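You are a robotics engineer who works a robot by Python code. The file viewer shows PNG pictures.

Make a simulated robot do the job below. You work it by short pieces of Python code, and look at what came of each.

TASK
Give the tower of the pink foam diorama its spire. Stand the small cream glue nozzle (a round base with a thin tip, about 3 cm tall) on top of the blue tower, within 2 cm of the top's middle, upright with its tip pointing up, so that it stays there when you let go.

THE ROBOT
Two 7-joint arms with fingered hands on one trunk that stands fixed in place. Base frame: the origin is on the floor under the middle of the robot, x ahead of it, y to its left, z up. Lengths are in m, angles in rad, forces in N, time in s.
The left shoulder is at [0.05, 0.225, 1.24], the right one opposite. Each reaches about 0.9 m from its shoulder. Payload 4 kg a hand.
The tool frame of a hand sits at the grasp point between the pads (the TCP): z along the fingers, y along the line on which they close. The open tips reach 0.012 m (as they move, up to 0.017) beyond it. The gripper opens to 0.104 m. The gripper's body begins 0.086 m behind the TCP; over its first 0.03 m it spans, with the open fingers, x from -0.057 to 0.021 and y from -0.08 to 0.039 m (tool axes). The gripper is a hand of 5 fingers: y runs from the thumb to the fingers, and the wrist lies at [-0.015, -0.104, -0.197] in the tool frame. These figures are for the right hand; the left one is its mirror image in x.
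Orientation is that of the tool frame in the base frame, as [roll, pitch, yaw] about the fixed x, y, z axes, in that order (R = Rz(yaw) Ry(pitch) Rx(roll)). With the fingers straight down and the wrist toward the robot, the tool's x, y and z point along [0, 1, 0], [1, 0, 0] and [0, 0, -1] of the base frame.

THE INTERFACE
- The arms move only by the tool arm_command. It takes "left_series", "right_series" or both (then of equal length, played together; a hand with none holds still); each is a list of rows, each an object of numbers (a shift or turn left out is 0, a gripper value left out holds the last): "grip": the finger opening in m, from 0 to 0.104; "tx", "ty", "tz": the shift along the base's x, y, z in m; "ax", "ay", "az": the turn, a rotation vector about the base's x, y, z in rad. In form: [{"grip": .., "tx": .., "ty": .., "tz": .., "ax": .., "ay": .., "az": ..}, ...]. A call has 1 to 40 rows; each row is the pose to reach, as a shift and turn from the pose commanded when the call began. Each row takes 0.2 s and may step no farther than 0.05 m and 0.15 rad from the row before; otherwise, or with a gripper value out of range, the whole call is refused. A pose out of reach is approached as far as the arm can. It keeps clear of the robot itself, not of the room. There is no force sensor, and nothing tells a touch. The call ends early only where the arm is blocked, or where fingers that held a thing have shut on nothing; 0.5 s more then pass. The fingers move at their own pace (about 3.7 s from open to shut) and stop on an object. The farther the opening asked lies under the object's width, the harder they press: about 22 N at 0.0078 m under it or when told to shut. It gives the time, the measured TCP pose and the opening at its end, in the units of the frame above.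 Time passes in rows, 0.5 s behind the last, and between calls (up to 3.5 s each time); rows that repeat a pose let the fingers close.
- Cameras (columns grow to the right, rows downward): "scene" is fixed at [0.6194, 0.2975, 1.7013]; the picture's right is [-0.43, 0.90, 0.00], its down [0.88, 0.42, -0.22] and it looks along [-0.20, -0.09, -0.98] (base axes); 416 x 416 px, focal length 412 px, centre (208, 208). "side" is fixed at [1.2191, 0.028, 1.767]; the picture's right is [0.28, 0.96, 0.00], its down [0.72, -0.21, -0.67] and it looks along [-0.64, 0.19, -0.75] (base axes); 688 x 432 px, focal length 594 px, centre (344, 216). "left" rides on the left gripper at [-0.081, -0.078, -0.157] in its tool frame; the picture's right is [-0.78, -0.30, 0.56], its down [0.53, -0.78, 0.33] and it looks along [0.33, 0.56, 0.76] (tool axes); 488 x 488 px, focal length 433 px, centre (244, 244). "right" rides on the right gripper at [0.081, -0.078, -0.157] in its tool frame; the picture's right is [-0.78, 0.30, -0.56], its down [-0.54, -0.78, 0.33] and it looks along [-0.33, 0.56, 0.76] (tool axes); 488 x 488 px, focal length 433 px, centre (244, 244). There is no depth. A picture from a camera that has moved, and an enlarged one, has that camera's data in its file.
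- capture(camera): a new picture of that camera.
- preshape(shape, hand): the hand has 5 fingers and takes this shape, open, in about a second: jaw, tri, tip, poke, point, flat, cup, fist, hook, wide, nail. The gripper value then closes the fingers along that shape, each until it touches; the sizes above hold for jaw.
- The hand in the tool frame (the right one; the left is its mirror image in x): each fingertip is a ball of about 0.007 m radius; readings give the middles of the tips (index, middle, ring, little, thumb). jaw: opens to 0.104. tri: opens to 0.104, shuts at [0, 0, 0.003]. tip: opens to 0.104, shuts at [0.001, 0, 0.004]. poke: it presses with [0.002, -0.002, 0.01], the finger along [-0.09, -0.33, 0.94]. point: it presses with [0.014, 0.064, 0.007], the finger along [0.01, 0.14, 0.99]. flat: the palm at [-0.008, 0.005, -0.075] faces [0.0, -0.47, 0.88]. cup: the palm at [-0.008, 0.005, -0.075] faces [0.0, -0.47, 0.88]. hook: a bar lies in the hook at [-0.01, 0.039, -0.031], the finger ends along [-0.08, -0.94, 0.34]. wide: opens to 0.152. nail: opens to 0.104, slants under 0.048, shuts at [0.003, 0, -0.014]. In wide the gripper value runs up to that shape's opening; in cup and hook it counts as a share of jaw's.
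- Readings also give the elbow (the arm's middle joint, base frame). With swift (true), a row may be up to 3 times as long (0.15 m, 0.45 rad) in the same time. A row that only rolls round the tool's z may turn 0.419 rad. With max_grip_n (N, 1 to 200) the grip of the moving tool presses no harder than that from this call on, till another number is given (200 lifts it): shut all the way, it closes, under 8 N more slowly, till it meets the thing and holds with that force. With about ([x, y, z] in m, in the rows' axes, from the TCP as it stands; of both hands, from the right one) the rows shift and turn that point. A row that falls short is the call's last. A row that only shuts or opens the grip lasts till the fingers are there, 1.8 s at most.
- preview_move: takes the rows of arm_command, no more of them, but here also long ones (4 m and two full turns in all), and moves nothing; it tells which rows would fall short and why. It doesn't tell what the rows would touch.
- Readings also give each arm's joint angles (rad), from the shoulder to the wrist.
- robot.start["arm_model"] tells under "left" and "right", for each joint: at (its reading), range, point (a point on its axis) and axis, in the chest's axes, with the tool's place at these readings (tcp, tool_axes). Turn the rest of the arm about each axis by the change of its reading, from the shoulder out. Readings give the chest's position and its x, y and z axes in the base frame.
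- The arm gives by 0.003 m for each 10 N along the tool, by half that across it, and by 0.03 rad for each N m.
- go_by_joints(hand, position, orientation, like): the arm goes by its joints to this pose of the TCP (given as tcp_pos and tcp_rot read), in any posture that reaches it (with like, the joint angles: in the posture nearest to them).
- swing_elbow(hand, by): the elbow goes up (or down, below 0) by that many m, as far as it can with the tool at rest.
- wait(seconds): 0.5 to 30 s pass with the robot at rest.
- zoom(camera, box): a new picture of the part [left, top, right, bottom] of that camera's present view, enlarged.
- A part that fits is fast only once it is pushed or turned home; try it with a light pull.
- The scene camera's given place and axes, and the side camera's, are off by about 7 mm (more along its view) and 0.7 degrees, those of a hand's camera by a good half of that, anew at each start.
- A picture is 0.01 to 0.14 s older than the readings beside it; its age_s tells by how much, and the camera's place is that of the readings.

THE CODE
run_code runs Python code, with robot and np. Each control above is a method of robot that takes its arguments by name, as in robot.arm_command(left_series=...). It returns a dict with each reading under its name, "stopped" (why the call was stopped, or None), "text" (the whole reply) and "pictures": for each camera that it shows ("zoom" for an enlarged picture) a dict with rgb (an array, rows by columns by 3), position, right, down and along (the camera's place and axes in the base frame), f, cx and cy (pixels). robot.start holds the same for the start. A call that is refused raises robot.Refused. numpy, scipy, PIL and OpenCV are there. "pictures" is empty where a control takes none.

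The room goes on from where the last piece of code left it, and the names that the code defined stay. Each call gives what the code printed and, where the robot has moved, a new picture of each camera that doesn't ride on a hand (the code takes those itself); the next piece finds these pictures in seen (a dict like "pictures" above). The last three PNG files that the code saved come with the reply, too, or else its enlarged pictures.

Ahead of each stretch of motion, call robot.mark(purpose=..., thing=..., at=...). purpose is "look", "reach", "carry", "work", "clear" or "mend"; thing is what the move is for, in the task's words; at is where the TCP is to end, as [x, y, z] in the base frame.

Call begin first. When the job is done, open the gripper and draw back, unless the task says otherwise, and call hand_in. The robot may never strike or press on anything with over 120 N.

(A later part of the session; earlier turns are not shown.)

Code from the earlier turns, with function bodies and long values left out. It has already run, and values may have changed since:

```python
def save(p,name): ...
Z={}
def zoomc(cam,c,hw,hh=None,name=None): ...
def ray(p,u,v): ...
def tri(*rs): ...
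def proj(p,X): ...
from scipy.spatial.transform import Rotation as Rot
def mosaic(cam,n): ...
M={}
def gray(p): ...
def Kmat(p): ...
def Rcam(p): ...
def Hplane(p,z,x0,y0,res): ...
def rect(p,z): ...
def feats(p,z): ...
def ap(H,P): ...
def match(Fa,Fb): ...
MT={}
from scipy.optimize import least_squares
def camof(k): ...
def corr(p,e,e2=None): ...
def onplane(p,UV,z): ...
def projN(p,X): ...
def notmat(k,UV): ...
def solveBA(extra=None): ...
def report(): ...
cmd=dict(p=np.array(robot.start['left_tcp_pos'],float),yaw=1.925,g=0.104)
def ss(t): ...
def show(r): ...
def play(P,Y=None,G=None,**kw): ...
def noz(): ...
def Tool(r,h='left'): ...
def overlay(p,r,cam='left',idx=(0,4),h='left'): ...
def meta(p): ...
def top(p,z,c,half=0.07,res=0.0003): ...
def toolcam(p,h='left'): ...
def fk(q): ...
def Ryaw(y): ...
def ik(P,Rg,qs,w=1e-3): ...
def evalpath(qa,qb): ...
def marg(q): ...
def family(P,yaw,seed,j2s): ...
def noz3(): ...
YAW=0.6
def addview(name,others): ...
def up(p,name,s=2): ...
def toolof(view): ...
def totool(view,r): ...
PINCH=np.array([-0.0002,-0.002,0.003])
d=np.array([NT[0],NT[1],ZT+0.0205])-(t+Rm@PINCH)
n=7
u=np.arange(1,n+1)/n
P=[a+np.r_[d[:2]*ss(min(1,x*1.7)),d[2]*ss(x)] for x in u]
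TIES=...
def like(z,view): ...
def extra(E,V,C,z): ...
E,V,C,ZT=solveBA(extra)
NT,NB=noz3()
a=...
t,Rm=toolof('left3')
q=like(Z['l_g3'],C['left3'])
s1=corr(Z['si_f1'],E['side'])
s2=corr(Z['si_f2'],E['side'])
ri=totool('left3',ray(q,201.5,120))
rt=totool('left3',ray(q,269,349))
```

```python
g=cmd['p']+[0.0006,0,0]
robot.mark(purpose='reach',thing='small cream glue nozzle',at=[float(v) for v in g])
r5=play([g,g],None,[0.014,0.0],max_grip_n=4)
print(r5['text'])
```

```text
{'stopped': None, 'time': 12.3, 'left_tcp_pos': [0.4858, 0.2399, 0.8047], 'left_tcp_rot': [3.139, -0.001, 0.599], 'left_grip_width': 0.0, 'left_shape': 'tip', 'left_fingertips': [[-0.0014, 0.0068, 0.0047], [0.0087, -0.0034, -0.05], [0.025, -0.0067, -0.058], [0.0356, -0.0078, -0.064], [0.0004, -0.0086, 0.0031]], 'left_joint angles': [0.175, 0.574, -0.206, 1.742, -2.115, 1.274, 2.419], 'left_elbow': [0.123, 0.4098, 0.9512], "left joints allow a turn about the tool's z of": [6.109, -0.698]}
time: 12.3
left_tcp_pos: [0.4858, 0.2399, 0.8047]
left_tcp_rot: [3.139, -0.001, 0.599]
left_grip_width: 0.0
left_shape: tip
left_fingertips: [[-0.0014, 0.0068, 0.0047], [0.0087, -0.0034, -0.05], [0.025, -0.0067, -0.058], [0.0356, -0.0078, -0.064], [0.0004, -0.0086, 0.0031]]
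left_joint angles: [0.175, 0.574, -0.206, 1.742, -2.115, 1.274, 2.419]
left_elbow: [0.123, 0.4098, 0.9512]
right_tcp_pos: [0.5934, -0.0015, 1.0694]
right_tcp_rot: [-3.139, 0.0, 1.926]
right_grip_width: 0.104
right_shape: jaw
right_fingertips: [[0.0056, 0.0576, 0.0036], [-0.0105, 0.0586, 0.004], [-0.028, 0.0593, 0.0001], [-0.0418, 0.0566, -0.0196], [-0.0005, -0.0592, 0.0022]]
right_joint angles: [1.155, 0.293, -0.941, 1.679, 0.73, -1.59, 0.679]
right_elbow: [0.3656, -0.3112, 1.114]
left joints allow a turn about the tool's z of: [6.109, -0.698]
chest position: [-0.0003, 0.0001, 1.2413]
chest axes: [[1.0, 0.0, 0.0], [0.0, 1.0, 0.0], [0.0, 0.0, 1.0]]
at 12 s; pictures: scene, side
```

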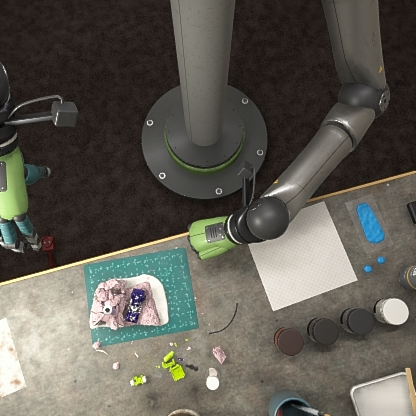

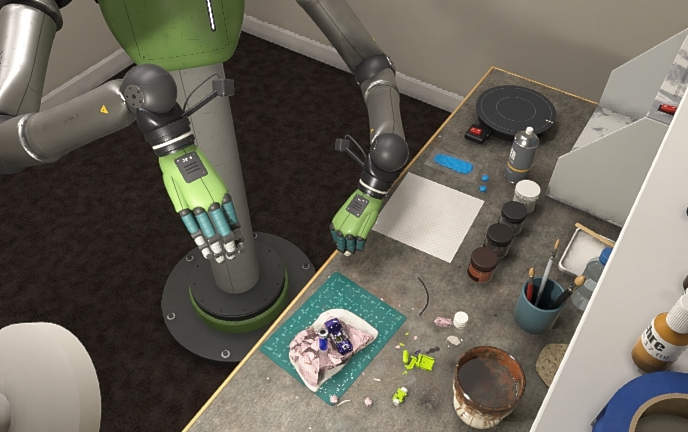

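```python
Z['l_g4']=zoomc('left',(240,335),60);up(Z['l_g4'],'a.png');save(zoomc('side',(346,243),40,25),'b.png');print(meta(Z['l_g4']))
```

```text
{'position': array([0.3737, 0.2599, 0.961 ]), 'right': array([-0.8065, -0.1945, -0.5584]), 'down': array([ 0.0029,  0.9431, -0.3326]), 'along': array([ 0.5913, -0.2698, -0.76  ]), 'f': 1759.7, 'cx': 260.3, 'cy': -126.1, 'age_s': 0.048}
at 12 s; pictures: a.png, b.png
```

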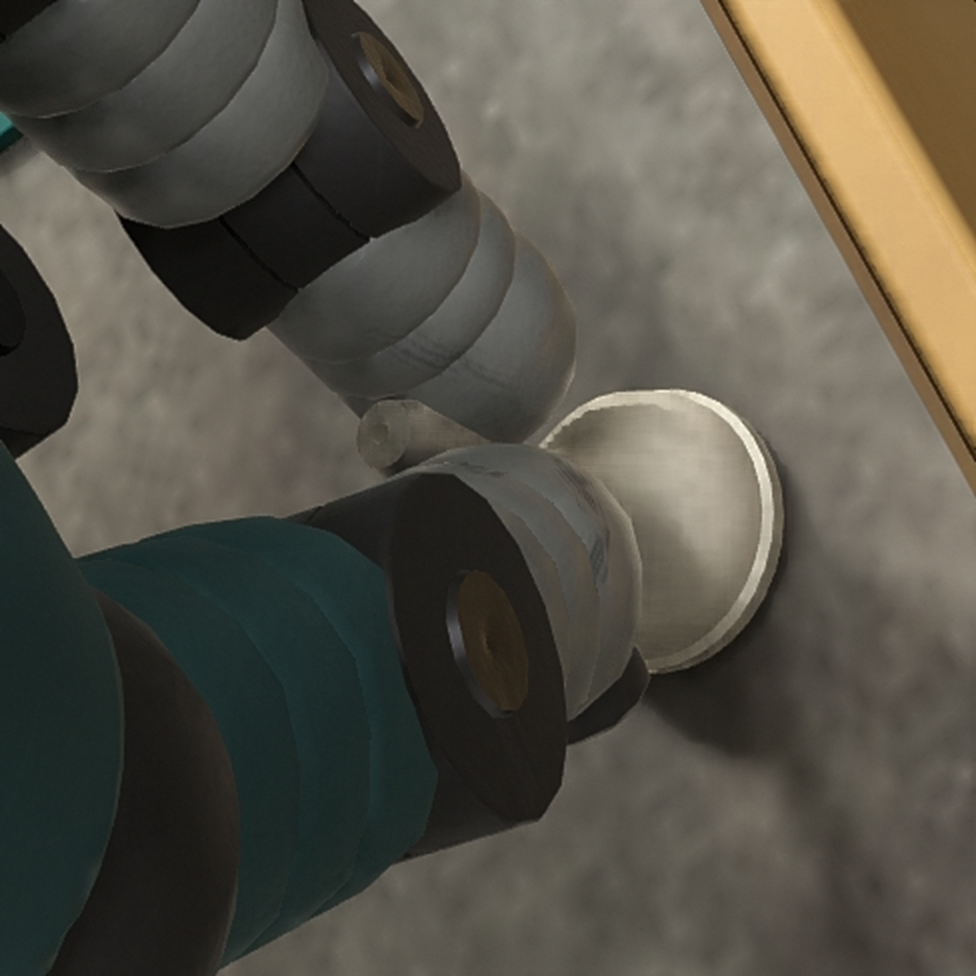

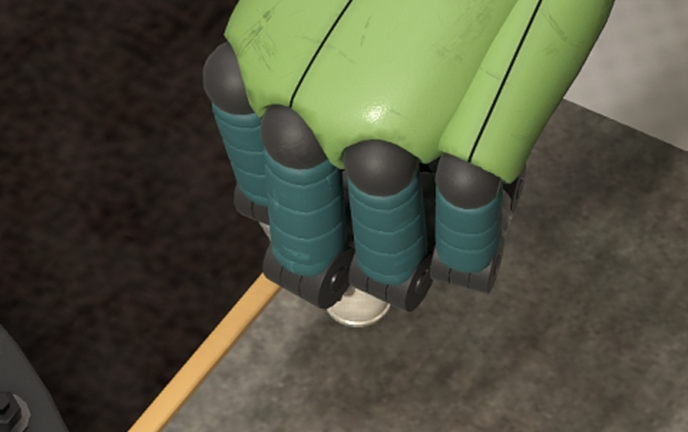

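```python
robot.mark(purpose='carry',thing='small cream glue nozzle',at=[0.707,0.134,0.901])
a=cmd['p'].copy();GRASP=a.copy()
r6=play([a+[0,0,0.003],a+[0,0,0.009],a+[0.001,0,0.017]])
```

```text
{'stopped': None, 'time': 13.3, 'left_tcp_pos': [0.4864, 0.2408, 0.821], 'left_tcp_rot': [3.139, -0.003, 0.599], 'left_grip_width': 0.0, 'left_shape': 'tip', 'left_fingertips': [[-0.0012, 0.0036, 0.0043], [0.009, -0.0049, -0.0548], [0.0249, -0.0058, -0.0611], [0.0363, -0.0071, -0.066], [0.0012, -0.0104, 0.0039]], 'left_joint angles': [0.19, 0.586, -0.197, 1.773, -2.108, 1.307, 2.449], 'left_elbow': [0.126, 0.4162, 0.9544], "left joints allow a turn about the tool's z of": [6.109, -0.698]}
at 13 s; pictures: scene, side
```

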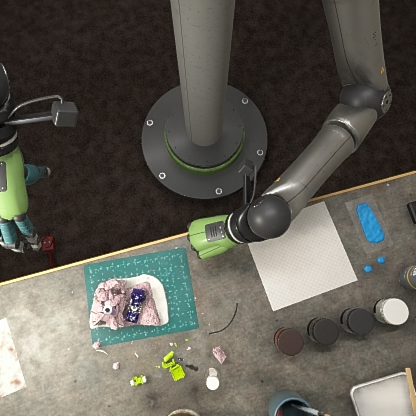

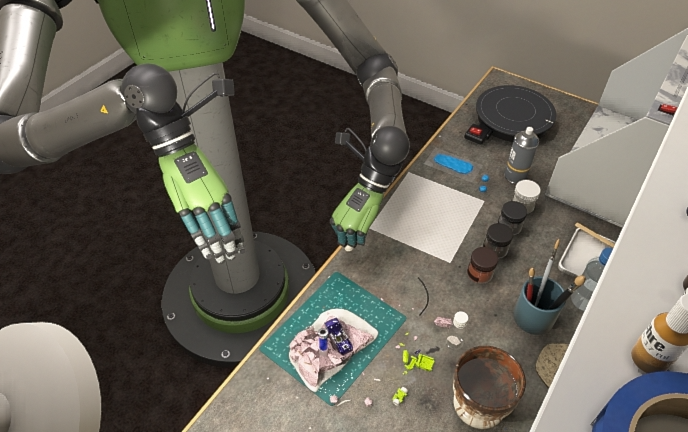

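```python
Z['l_g5']=zoomc('left',(240,335),60);up(Z['l_g5'],'a.png');Z['si_g5']=zoomc('side',(346,243),40,25);up(Z['si_g5'],'b.png');print(meta(Z['l_g5']))
```

```text
{'position': array([0.3743, 0.2594, 0.9791]), 'right': array([-0.8058, -0.194 , -0.5595]), 'down': array([ 0.0033,  0.9433, -0.3318]), 'along': array([ 0.5922, -0.2693, -0.7595]), 'f': 1759.7, 'cx': 260.3, 'cy': -126.1, 'age_s': 0.046}
at 13 s; pictures: a.png, b.png
```

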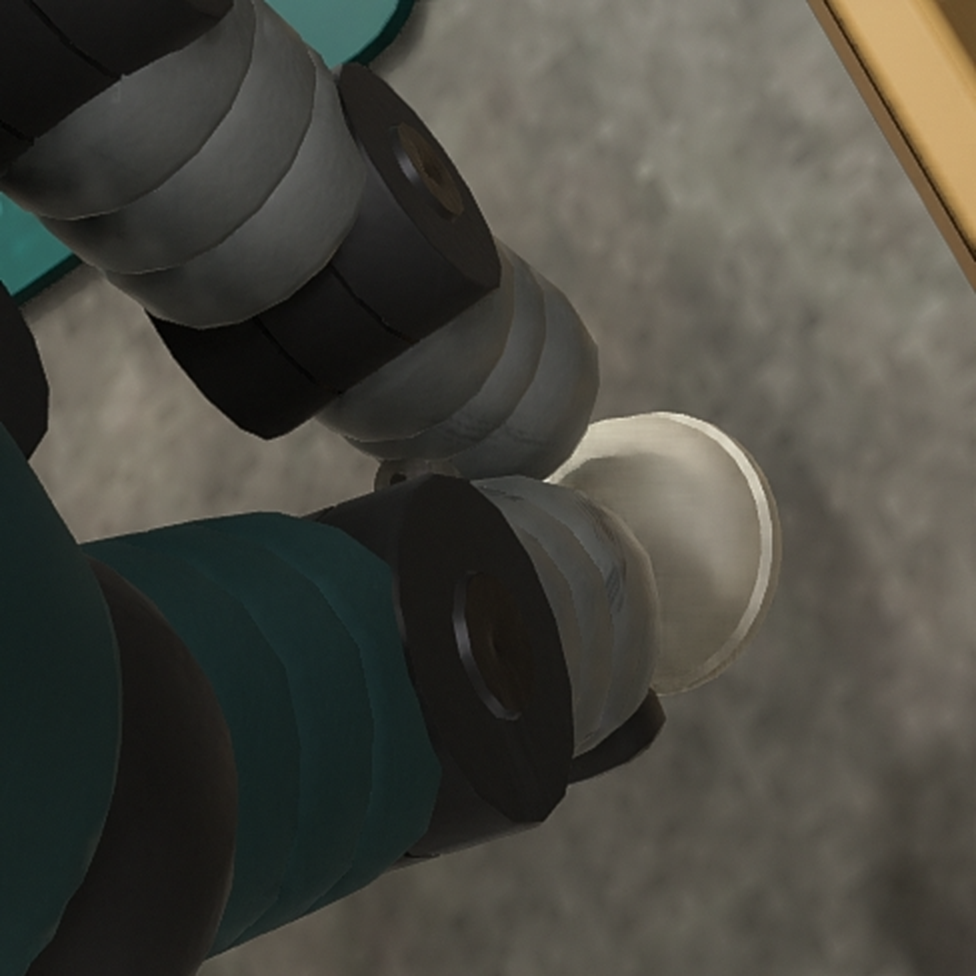

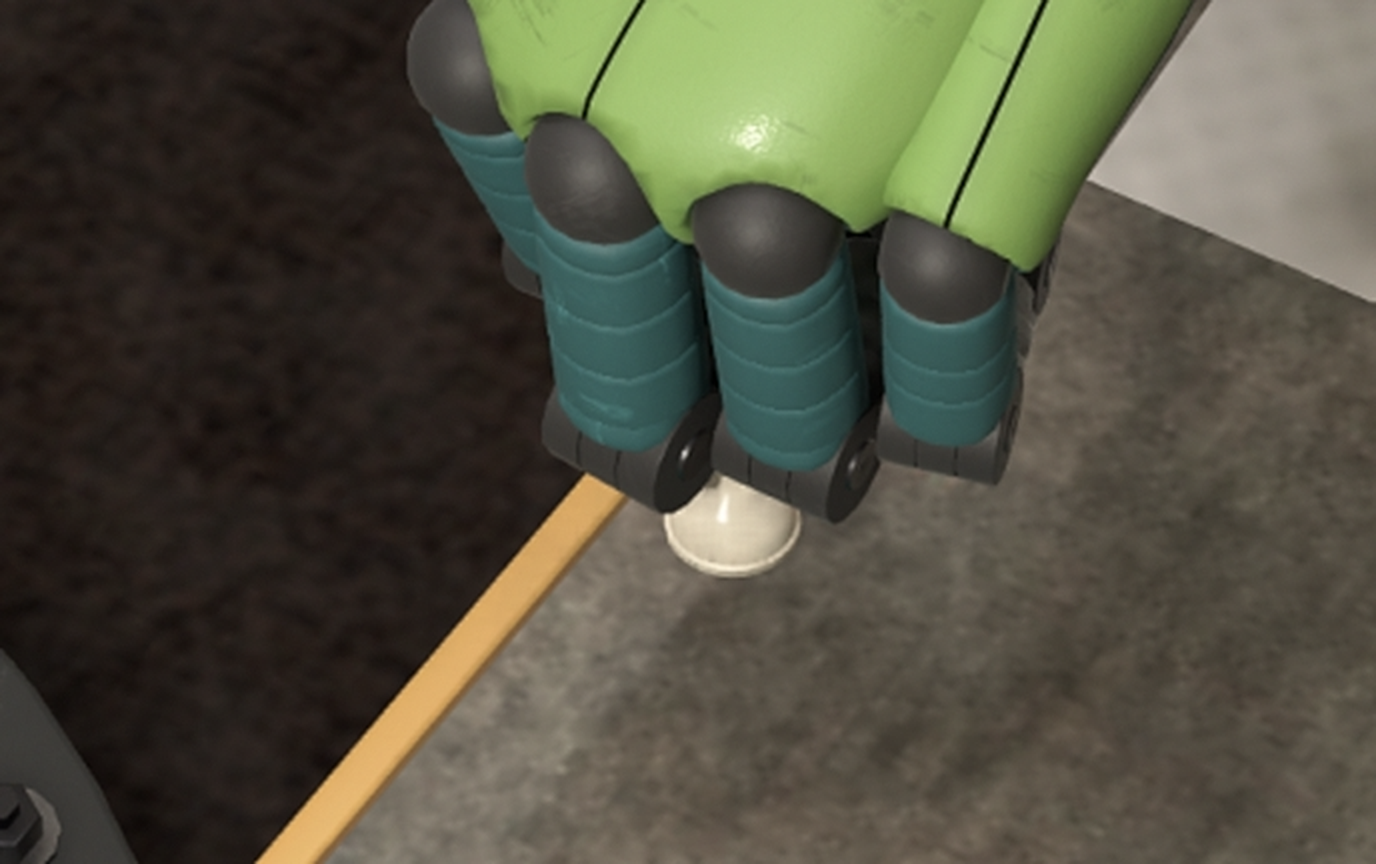

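```python
TW=np.array([0.7058,0.1343,0.8758])
ty=np.array([np.sin(YAW),-np.cos(YAW),0])
end=GRASP+np.r_[TW[:2]-NT[:2],TW[2]-ZT+0.018]+0.0015*ty
a=cmd['p'].copy();b=a+[0.02,-0.01,0.10];c=end+[-0.05,0.025,0.045]
n=16;T=ss(np.arange(1,n+1)/n)
P=[(1-t)**3*a+3*t*(1-t)**2*b+3*t*t*(1-t)*c+t**3*end for t in T];print(np.array(P))
pv=robot.preview_move(left_series=[dict(zip(('tx','ty','tz'),map(float,p-a))) for p in P+[end-[0,0,0.02]]]);print(pv['text'])
assert pv['text'].startswith('every row')
robot.mark(purpose='carry',thing='small cream glue nozzle',at=[float(v) for v in end-[0,0,0.018]])
r7=play(P)
```

```text
[[0.4878 0.2404 0.8253]
 [0.4903 0.2392 0.8345]
 [0.4958 0.2365 0.8481]
 [0.5052 0.232  0.8644]
 [0.5193 0.2251 0.8817]
 [0.5383 0.216  0.8984]
 [0.5612 0.205  0.913 ]
 [0.5868 0.1927 0.9244]
 [0.6132 0.18   0.9321]
 [0.6384 0.1678 0.9358]
 [0.6608 0.157  0.9359]
 [0.6791 0.1481 0.933 ]
 [0.6929 0.1413 0.9284]
 [0.7021 0.1368 0.9235]
 [0.7074 0.1341 0.9196]
 [0.7091 0.1333 0.9181]]
every row is in reach
left fingertips at the last pose, as now bent (base frame): [[0.71, 0.129, 0.894], [0.714, 0.142, 0.952], [0.726, 0.152, 0.959], [0.735, 0.159, 0.964], [0.704, 0.142, 0.894]]
{'stopped': None, 'time': 16.8, 'left_tcp_pos': [0.7093, 0.1317, 0.9191], 'left_tcp_rot': [3.139, -0.001, 0.599], 'left_grip_width': 0.0, 'left_shape': 'tip', 'left_fingertips': [[-0.0012, 0.0036, 0.0043], [0.009, -0.0049, -0.0548], [0.0249, -0.0058, -0.0611], [0.0363, -0.0071, -0.066], [0.0003, -0.01, 0.0026]], 'left_joint angles': [0.963, 0.215, -0.45, 0.941, -2.206, 1.316, 2.389], 'left_elbow': [0.3423, 0.2896, 1.0581], "left joints allow a turn about the tool's z of": [0.524, -0.524]}
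at 17 s; pictures: scene, side
```

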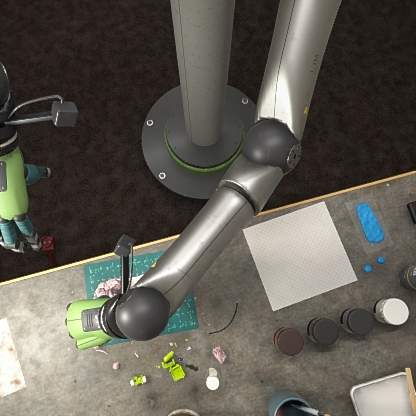

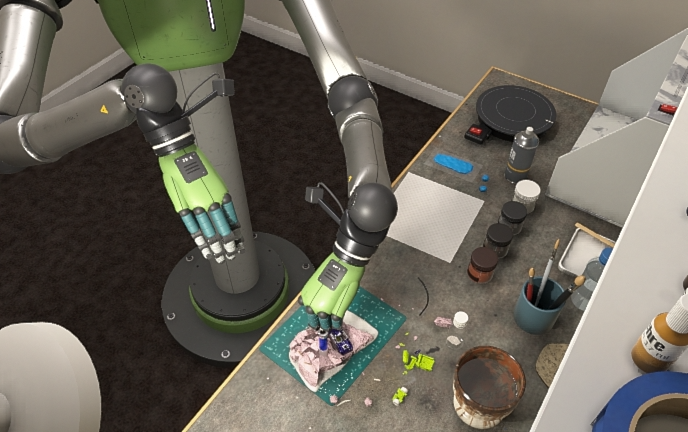

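```python
Z['l_g6']=zoomc('left',(270,340),55);up(Z['l_g6'],'a.png')
Z['r_g6']=zoomc('right',(104,166),40);up(Z['r_g6'],'b.png')
Z['si_g6']=zoomc('side',(323,330),40,25);up(Z['si_g6'],'c.png')
addview('left4',['scene','side','right'])
print(meta(Z['r_g6']),meta(Z['l_g6']))
```

```text
scene 212 [ 0.0086 -0.0078]
side 145 [-0.0034  0.015 ]
right 1075 [0.0039 0.0285]
{'position': array([0.4919, 0.0501, 1.2267]), 'right': array([ 0.5462, -0.626 ,  0.5566]), 'down': array([-0.5424, -0.7707, -0.3344]), 'along': array([ 0.6383, -0.1192, -0.7604]), 'f': 2639.6, 'cx': 1098.0, 'cy': 719.8, 'age_s': 0.05} {'position': array([0.5963, 0.1523, 1.0758]), 'right': array([-0.8081, -0.1946, -0.556 ]), 'down': array([ 0.0028,  0.9426, -0.334 ]), 'along': array([ 0.589 , -0.2714, -0.7611]), 'f': 1919.7, 'cx': 128.7, 'cy': -181.9, 'age_s': 0.039}
at 17 s; pictures: a.png, b.png, c.png
```

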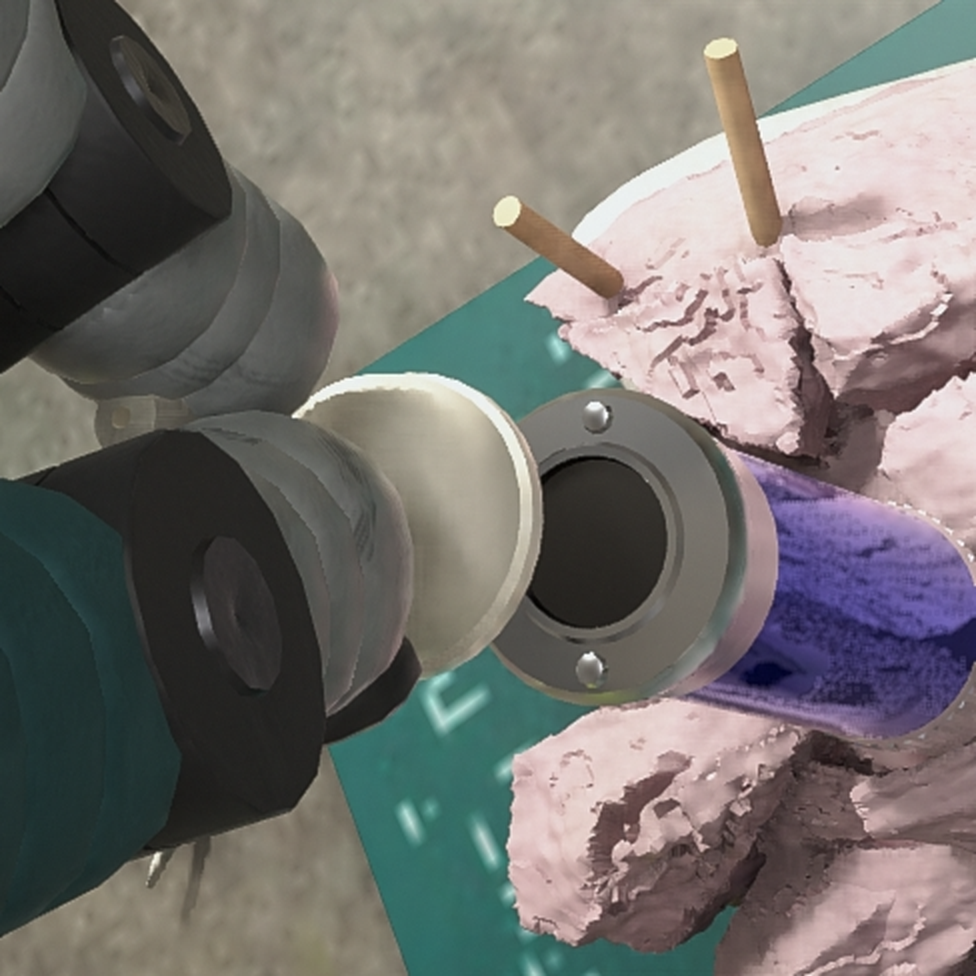

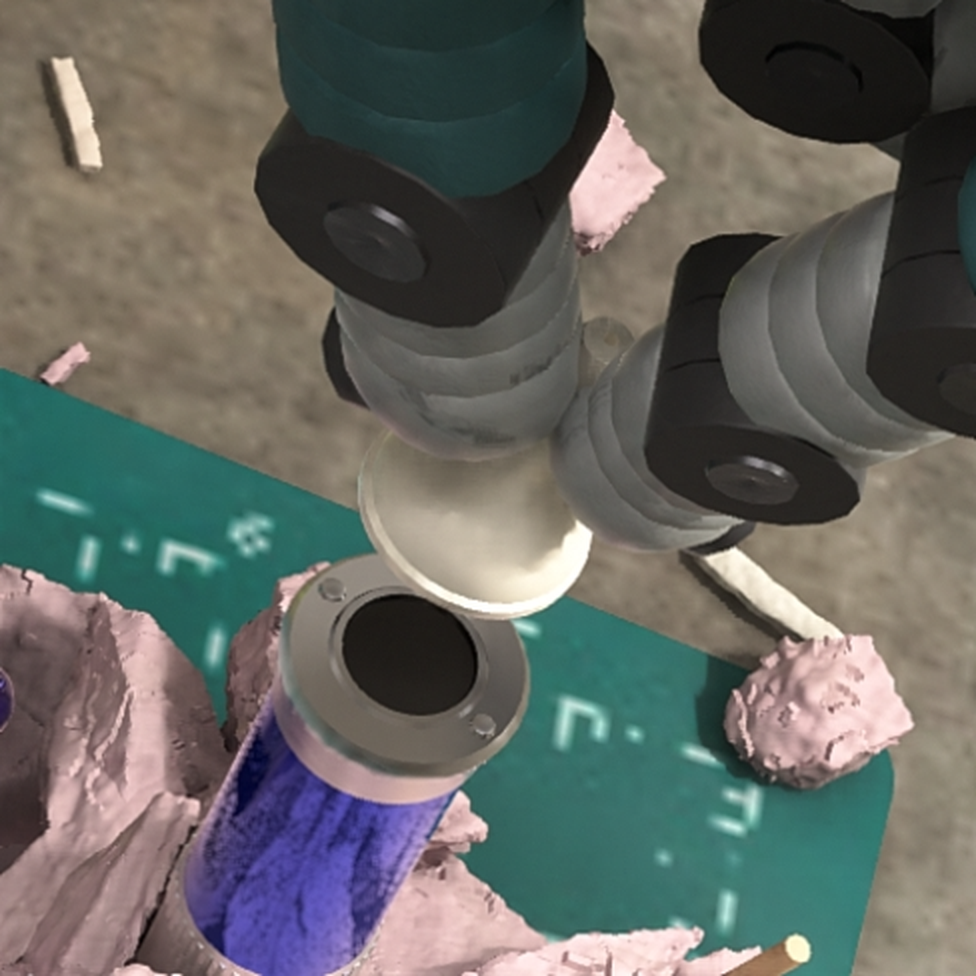

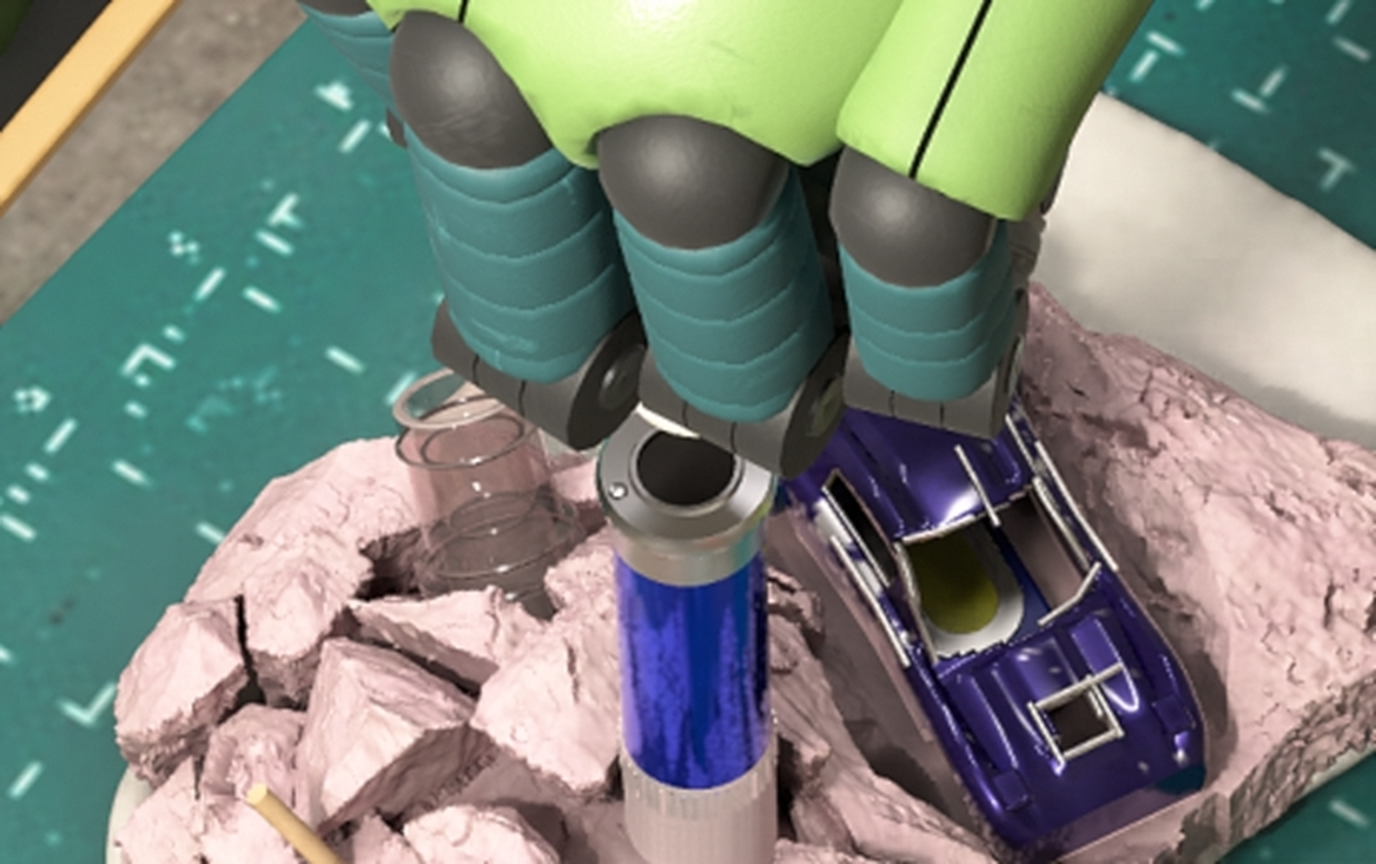

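```python
TIES[2].append(('l_g6','left','left4',598/2,416/2));TIES[3].append(('l_g6','left','left4',591/2,669/2))
E,V,C,ZT=solveBA(extra);NT,NB=noz3()
for T_ in TIES: print(tri(*[ray(like(Z[k],C[v or c]),u,w) for k,c,v,u,w in T_]))
def circ(x,rad,h,n=180):
    Rm=Rot.from_rotvec([x[3],x[4],0]).as_matrix();t=np.linspace(0,2*np.pi,n,endpoint=False)
    return x[:3]+np.c_[rad*np.cos(t),rad*np.sin(t),np.full(n,h)]@Rm.T
def hullres(p,X,pts):
    from scipy.spatial import ConvexHull
    eq=ConvexHull(2*projN(p,X)).equations
    return (np.array(pts,float)@eq[:,:2].T+eq[:,2]).max(1)
# rim radius from the view on the bench
p=like(Z['l_g3'],C['left3']);xb=np.r_[NT[:2],ZT,0,0]
pts=[(655,369),(720,391),(762,445),(775,500),(762,565),(730,612),(690,642)]
for rad in [0.008,0.0082,0.0084]: print(rad,hullres(p,np.r_[circ(xb,rad,0.0002),circ(xb,rad,0.0017)],pts))
cl=like(Z['l_g6'],C['left4']);cr=like(Z['r_g6'],C['right']);cs_=like(Z['si_g6'],C['side'])
def fitnoz(obs,x0,rad=0.0082):
    def f(x):
        X=np.r_[circ(x,rad,0.0002),circ(x,rad,0.0017)];r=[]
        for p,pts,tip in obs:
            r.append(hullres(p,X,pts))
            if tip: r.append(2*proj(p,circ(x,0,0.0279,1)[0])-tip)
        return np.concatenate(r)
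    s=least_squares(f,x0,x_scale=[.001]*3+[.03]*2,diff_step=None);print(s.x,np.round(s.fun,1));return s.x
XN=fitnoz([(cl,[(300,411),(345,382),(410,372),(470,389),(520,432),(542,500),(530,580),(490,640),(430,677)],(120,418)),
(cr,[(385,432),(360,480),(368,535),(410,585),(460,611),(505,618),(550,605),(580,573),(591,540)],(606,338)),
(cs_,[(640,413),(660,428),(695,437)],None)],np.r_[TW+[0,0,0.018],0,0])
# tower: inner edge of the ring
obs=[(cl,[(590,455),(640,470),(668,540),(645,605),(590,628),(540,608)]),(cr,[(342,645),(360,605),(405,594),(460,620),(478,665),(455,707),(415,716),(365,692)]),
(like(Z['l_tw2'],C['left2']),2*np.array([(117,177),(127,195),(112,243),(75,271),(60,252),(75,207)])),(cs_,[(637,468),(650,496),(686,507),(722,495),(735,465)])]
s=least_squares(lambda x:np.concatenate([hullres(p,circ(x,x[5],0),pts) for p,pts in obs]),np.r_[TW,0,0,0.005],x_scale=[.001]*3+[.03]*2+[.001]);XT=s.x;print(XT,np.round(s.fun,1))
print('delta',XT[:5]-XN)
```

```text
scene [  7.4 -10.3   4.3   1.8   2.3  -6.9] [1.  1.2 3.4 0.4 0.4 1.5]
side [ -1.5  -3.2   3.8  -9.9  -5.6 -10.1] [1.8 2.5 3.1 0.2 1.  1.2]
right [ 0.4 -5.   1.2  3.9  2.6 -6.9] [2.  1.6 2.7 2.1 2.  2.3]
left [ 6.1 -1.7 -1.  -2.4  3.2  1.8] [2.  1.3 2.7 1.3 1.1 1.5]
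right [ 0.  -0.2  0.   0.3  0.2 -0.5]
left0 [ 0.3 -0.  -0.3 -0.8 -1.1 -0.2]
left1 [ 0.6  1.4  0.8 -1.4  0.6  0.1]
left2 [-0.8  0.  -0.1  0.8  0.1 -0.1]
left3 [-0.1 -0.7 -0.7  0.2  1.1 -0.9]
left4 [ 0.2 -0.5  0.2  0.9 -0.4  1.3]
table 0.7808002351203831 0.003508695736009627 ped [ 0.2445  0.0501 -0.0071  0.1429  0.1424  0.0032] rms 0.31974687634243043
tip (array([0.4835, 0.2409, 0.8088]), [np.float64(3.7781689160630774e-05), np.float64(3.778168916075982e-05)]) 
rim (array([0.4835, 0.2409, 0.7825]), [np.float64(7.037209013358801e-05), np.float64(7.037209013361906e-05)])
(array([0.4835, 0.2409, 0.8087]), [np.float64(4.5263528283120743e-05), np.float64(5.0392879969992105e-05), np.float64(4.293778744559892e-05), np.float64(6.316084446463206e-05)])
(array([0.4835, 0.2409, 0.7827]), [np.float64(0.0001022972800972625), np.float64(5.53620040582378e-05), np.float64(5.677961974763957e-05)])
(array([0.7068, 0.1276, 0.8759]), [np.float64(2.3706415364611778e-05), np.float64(1.5460711809067104e-05), np.float64(2.0074022625816515e-05), np.float64(7.956573029049089e-06), np.float64(4.650317780134564e-06)])
(array([0.7047, 0.1419, 0.8754]), [np.float64(3.190803465979619e-05), np.float64(9.262913941989521e-05), np.float64(7.20403058176537e-05), np.float64(0.00010908124319791602), np.float64(4.8638599620886246e-05)])
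0.008 [ 2.7243  0.7098 -0.4893  2.0696  2.1775  0.9771  2.3374]
0.0082 [-0.5978 -2.6603 -3.613  -0.916  -0.8106 -2.1613 -1.0129]
0.0084 [-3.9174 -6.0304 -6.7391 -3.9048 -3.8024 -5.3038 -4.3671]
[ 0.7063  0.1369  0.8949  0.0366 -0.0286] [ 8.7  2.9 -3.7 -2.6  1.5  2.8  2.9  1.7  1.6  2.6  0.2 -3.5 -0.3  1.6 -0.1 -0.5  0.9  1.  -1.  -3.9 -0.3 -1.5 -1.   0.2  0.9]
[ 0.7059  0.1348  0.876  -0.0262 -0.0739  0.005 ] [-1.1  1.8 -0.   2.4 -0.6 -1.2 -1.3  1.3  0.7  1.1 -0.3 -0.1 -0.3 -2.3  0.9 -0.5  0.8 -0.5  0.3 -0.6 -1.2  0.5 -0.4  0.9 -0.9]
delta [-0.0003 -0.0021 -0.0189 -0.0628 -0.0453]
at 17 s; pictures: none, as the robot has not moved
```

```python
t,Rm=toolof('left4')
rv=np.r_[(XT[3:5]-XN[3:5])*0.9,0];d=XT[:3]+[0,0,0.001]-XN[:3];arm=t-XN[:3];print(arm,rv,d)
n=7;rows=[]
for x in np.arange(1,n+1)/n:
    k=ss(min(1,x*1.5));w=rv*k
    sh=np.r_[d[:2]*k,d[2]*ss(x)]+Rot.from_rotvec(w).apply(arm)-arm
    rows.append(dict(tx=float(sh[0]),ty=float(sh[1]),tz=float(sh[2]),ax=float(w[0]),ay=float(w[1])))
pv=robot.preview_move(left_series=rows);print(pv['text']);assert pv['text'].startswith('every row')
cmd['p']=cmd['p']+sh
robot.mark(purpose='carry',thing='small cream glue nozzle',at=[float(v) for v in cmd['p']])
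r8=robot.arm_command(left_series=rows);show(r8)
```

```text
[ 0.0009 -0.0041  0.0238] [-0.0565 -0.0408  0.    ] [-0.0003 -0.0021 -0.0179]
every row is in reach
left fingertips at the last pose, as now bent (base frame): [[0.709, 0.128, 0.897], [0.711, 0.144, 0.954], [0.723, 0.155, 0.961], [0.731, 0.162, 0.966], [0.702, 0.141, 0.897]]
{'stopped': None, 'time': 18.5, 'left_tcp_pos': [0.7073, 0.1317, 0.9016], 'left_tcp_rot': [3.072, 0.002, 0.599], 'left_grip_width': 0.0, 'left_shape': 'tip', 'left_fingertips': [[-0.0012, 0.0036, 0.0043], [0.009, -0.0049, -0.0548], [0.0249, -0.0058, -0.0611], [0.0363, -0.0071, -0.066], [0.0003, -0.01, 0.0026]], 'left_joint angles': [0.906, 0.223, -0.419, 0.958, -2.168, 1.251, 2.339], 'left_elbow': [0.3326, 0.2951, 1.0436], "left joints allow a turn about the tool's z of": [0.524, -0.524]}
at 19 s; pictures: scene, side
```

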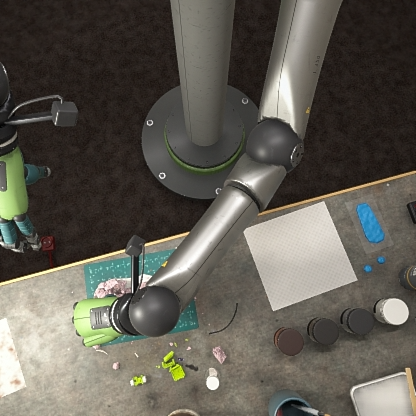

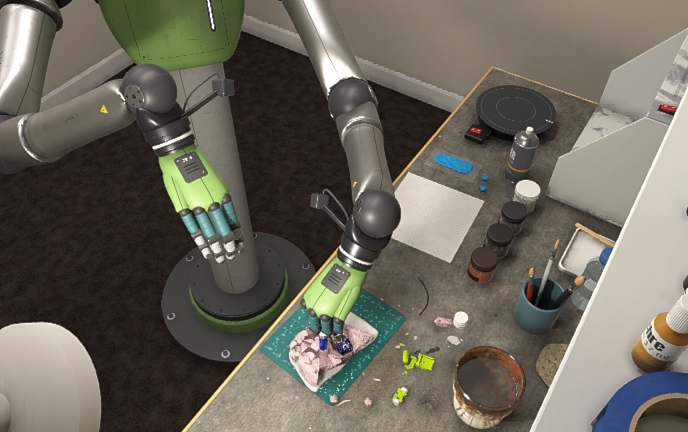

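```python
Z['l_g7']=zoomc('left',(255,340),45);up(Z['l_g7'],'a.png')
Z['r_g7']=zoomc('right',(104,166),40);up(Z['r_g7'],'b.png')
Z['si_g7']=zoomc('side',(323,330),40,25);up(Z['si_g7'],'c.png')
addview('left5',['scene','side','right'])
```

```text
scene 189 [ 0.007 -0.007]
side 147 [-0.0049  0.0156]
right 954 [0.002  0.0292]
at 19 s; pictures: a.png, b.png, c.png
```

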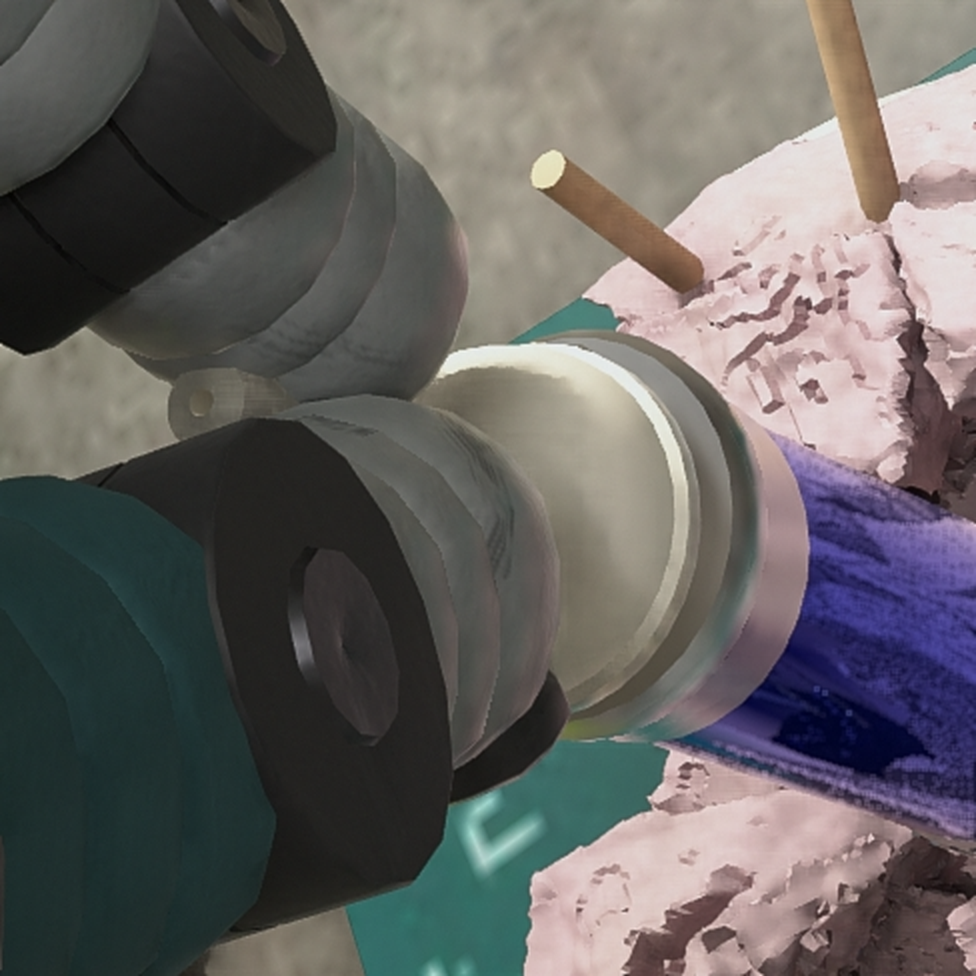

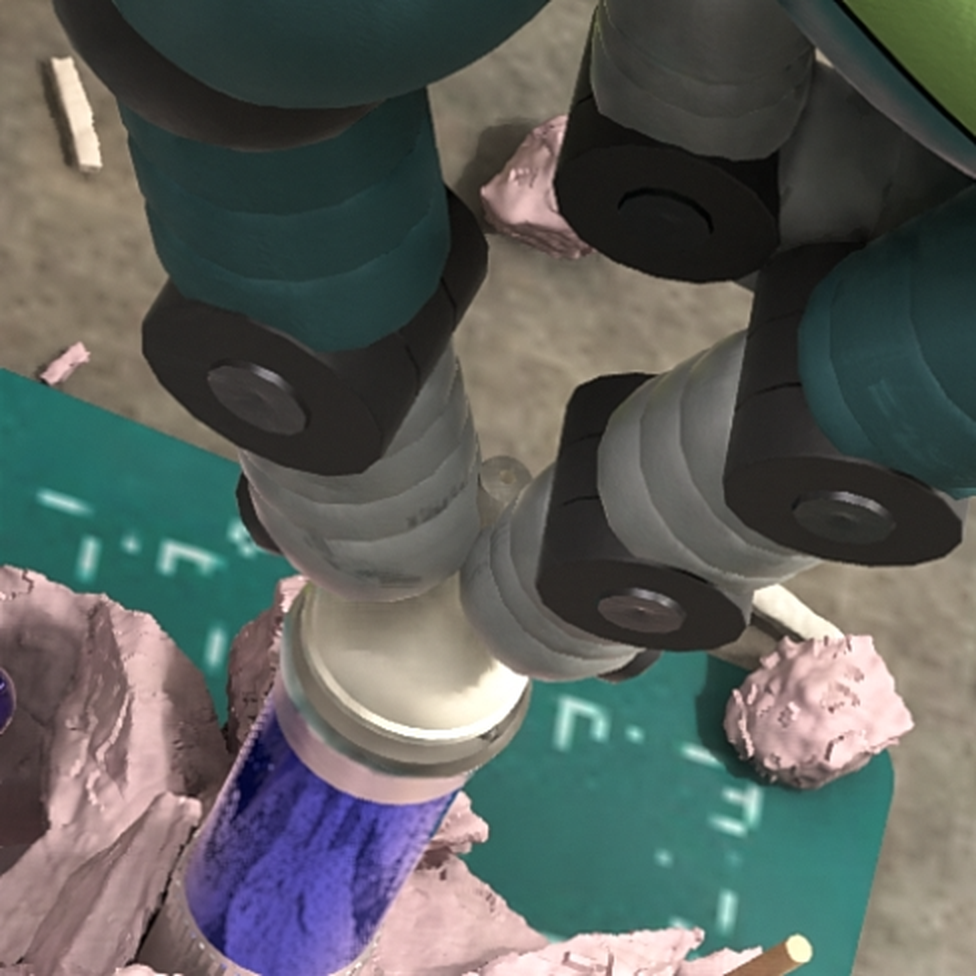

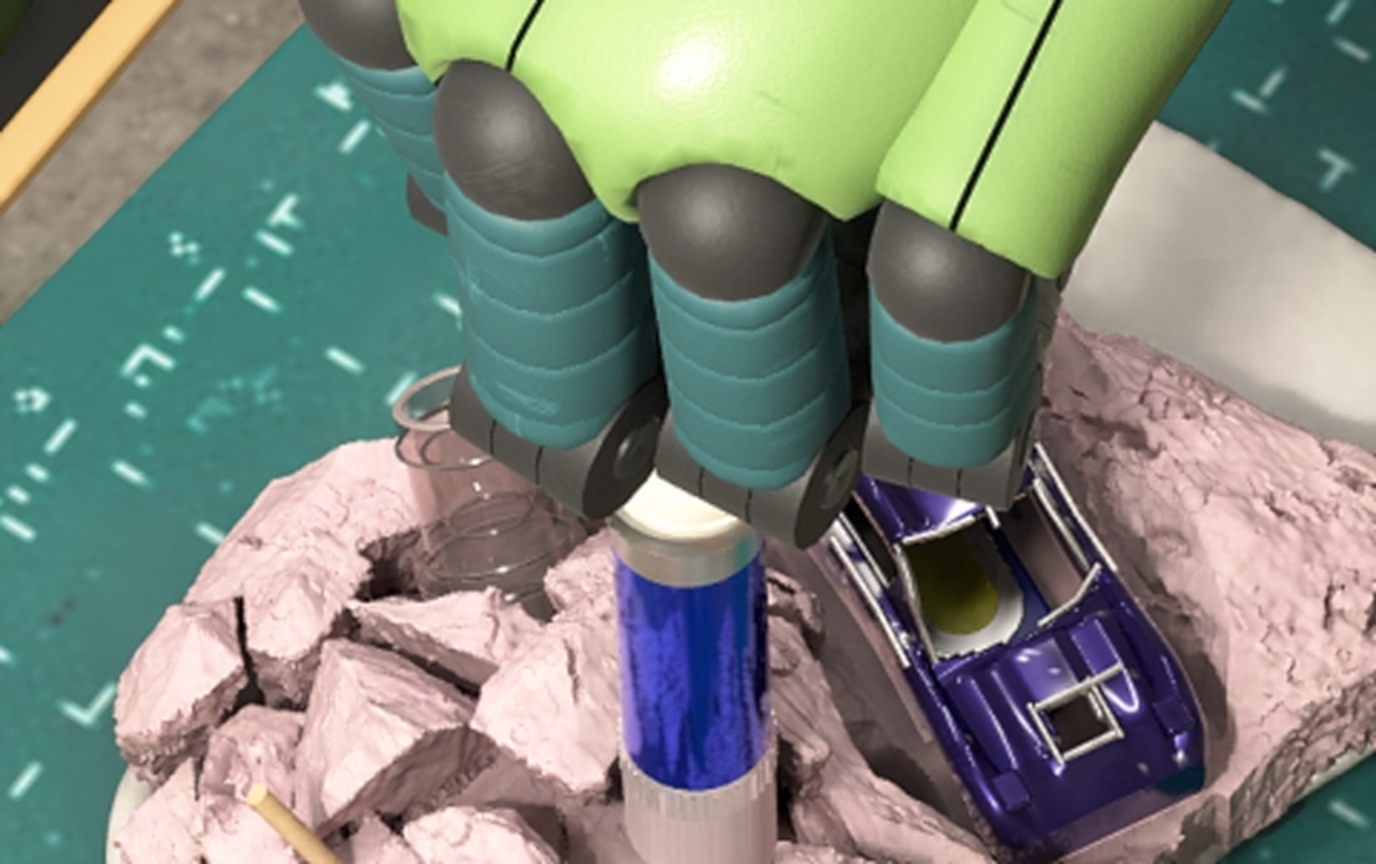

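```python
E,V,C,ZT=solveBA(extra)
cl=like(Z['l_g6'],C['left4']);cr=like(Z['r_g6'],C['right']);cs_=like(Z['si_g6'],C['side'])
obs=[(cl,obs[0][1]),(cr,obs[1][1]),(like(Z['l_tw2'],C['left2']),obs[2][1]),(cs_,obs[3][1])]
XT=least_squares(lambda x:np.concatenate([hullres(p,circ(x,x[5],0),pts) for p,pts in obs]),XT,x_scale=[.001]*3+[.03]*2+[.001]).x;print(XT)
XN=fitnoz([(like(Z['l_g7'],C['left5']),[(455,351),(530,343),(610,361),(675,415),(703,500),(688,595),(640,668),(572,711)],(201,404)),
(cr,[(311,585),(300,620),(310,668),(355,718),(400,739),(445,742),(490,730),(520,700),(529,680)],(507,477)),
(cs_,[(622,513),(650,534),(685,540),(720,534),(742,520)],None)],np.r_[XT[:5]],rad=0.0081)
print('delta',XT[:5]-XN)
```

```text
scene [  7.1 -10.6   3.8   1.8   2.4  -6.6] [1.  1.1 3.3 0.4 0.4 1.5]
side [-2.  -3.6  3.5 -9.9 -5.4 -9.8] [1.8 2.4 3.  0.2 1.  1.1]
right [ 0.8 -5.   0.7  3.8  2.7 -6.6] [2.  1.6 2.7 2.1 2.  2.2]
left [ 5.8 -2.  -1.7 -2.3  3.5  1.9] [1.9 1.3 2.6 1.2 1.  1.4]
right [ 0.  -0.2  0.   0.3  0.2 -0.5]
left0 [ 0.4 -0.  -0.2 -0.7 -1.4 -0.1]
left1 [ 0.6  1.4  0.9 -1.3  0.3  0.3]
left2 [-0.8 -0.1  0.1  0.9 -0.2  0.1]
left3 [-0.1 -0.8 -0.5  0.3  0.8 -0.8]
left4 [ 0.2 -0.7  0.4  1.  -0.7  1.5]
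left5 [-0.1  0.4 -0.5 -0.5  1.4 -0.8]
table 0.7815475684992861 0.003428335886782024 ped [ 0.2444  0.051  -0.0074  0.1429  0.1433  0.0029] rms 0.3174581145637128
[ 0.7058  0.1345  0.8767 -0.0263 -0.0739  0.005 ]
[ 0.7066  0.1348  0.8768 -0.0259 -0.0854] [12.3 -2.9 -1.8  1.9  3.1  2.5  1.8  2.2  0.7 -0.2  4.6  4.   1.2 -2.1 -2.3 -3.2 -0.3  1.1  0.3 -1.9 -1.3  2.8  3.6  1.7  0.7 -1.9]
delta [-0.0008 -0.0003 -0.0001 -0.0003  0.0115]
at 19 s; pictures: none, as the robot has not moved
```

```python
g=cmd['p']+[-0.0004,0,-0.0004]
robot.mark(purpose='clear',thing='small cream glue nozzle',at=[float(v) for v in g])
d=g-cmd['p'];row=dict(tx=float(d[0]),ty=float(d[1]),tz=float(d[2]))
r9=robot.arm_command(left_series=[row,dict(row,grip=0.03)]);cmd['p']=g;show(r9)
```

```text
{'stopped': None, 'time': 20.2, 'left_tcp_pos': [0.7083, 0.1317, 0.8995], 'left_tcp_rot': [3.072, 0.002, 0.599], 'left_grip_width': 0.0317, 'left_shape': 'tip', 'left_fingertips': [[0.0005, 0.0217, 0.0044], [0.0092, -0.0039, -0.0479], [0.0253, -0.0069, -0.0565], [0.0348, -0.008, -0.0623], [0.0003, -0.0225, 0.0033]], 'left_joint angles': [0.906, 0.223, -0.421, 0.956, -2.168, 1.251, 2.339], 'left_elbow': [0.3326, 0.2951, 1.0436], "left joints allow a turn about the tool's z of": [0.524, -0.524]}
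at 20 s; pictures: scene, side
```

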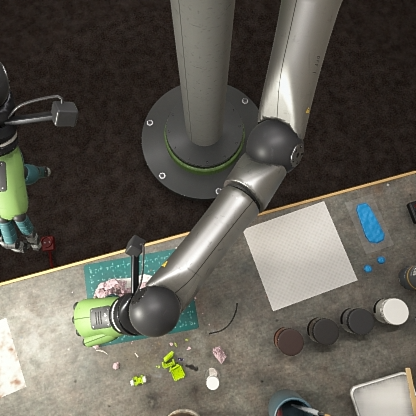

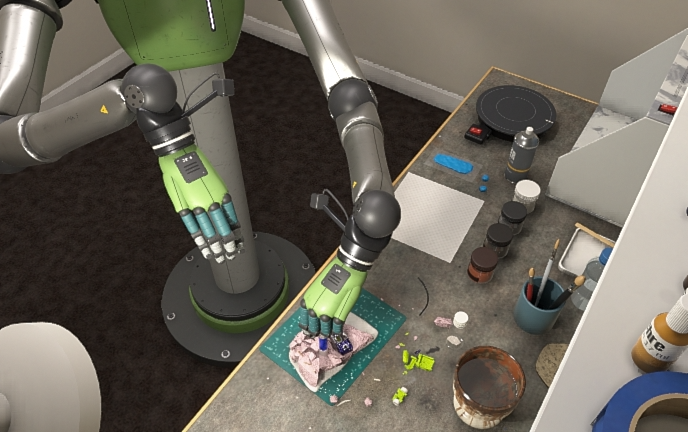

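```python
up(zoomc('left',(255,340),70),'a.png');up(zoomc('right',(104,166),40),'b.png')
```

```text
at 20 s; pictures: a.png, b.png
```

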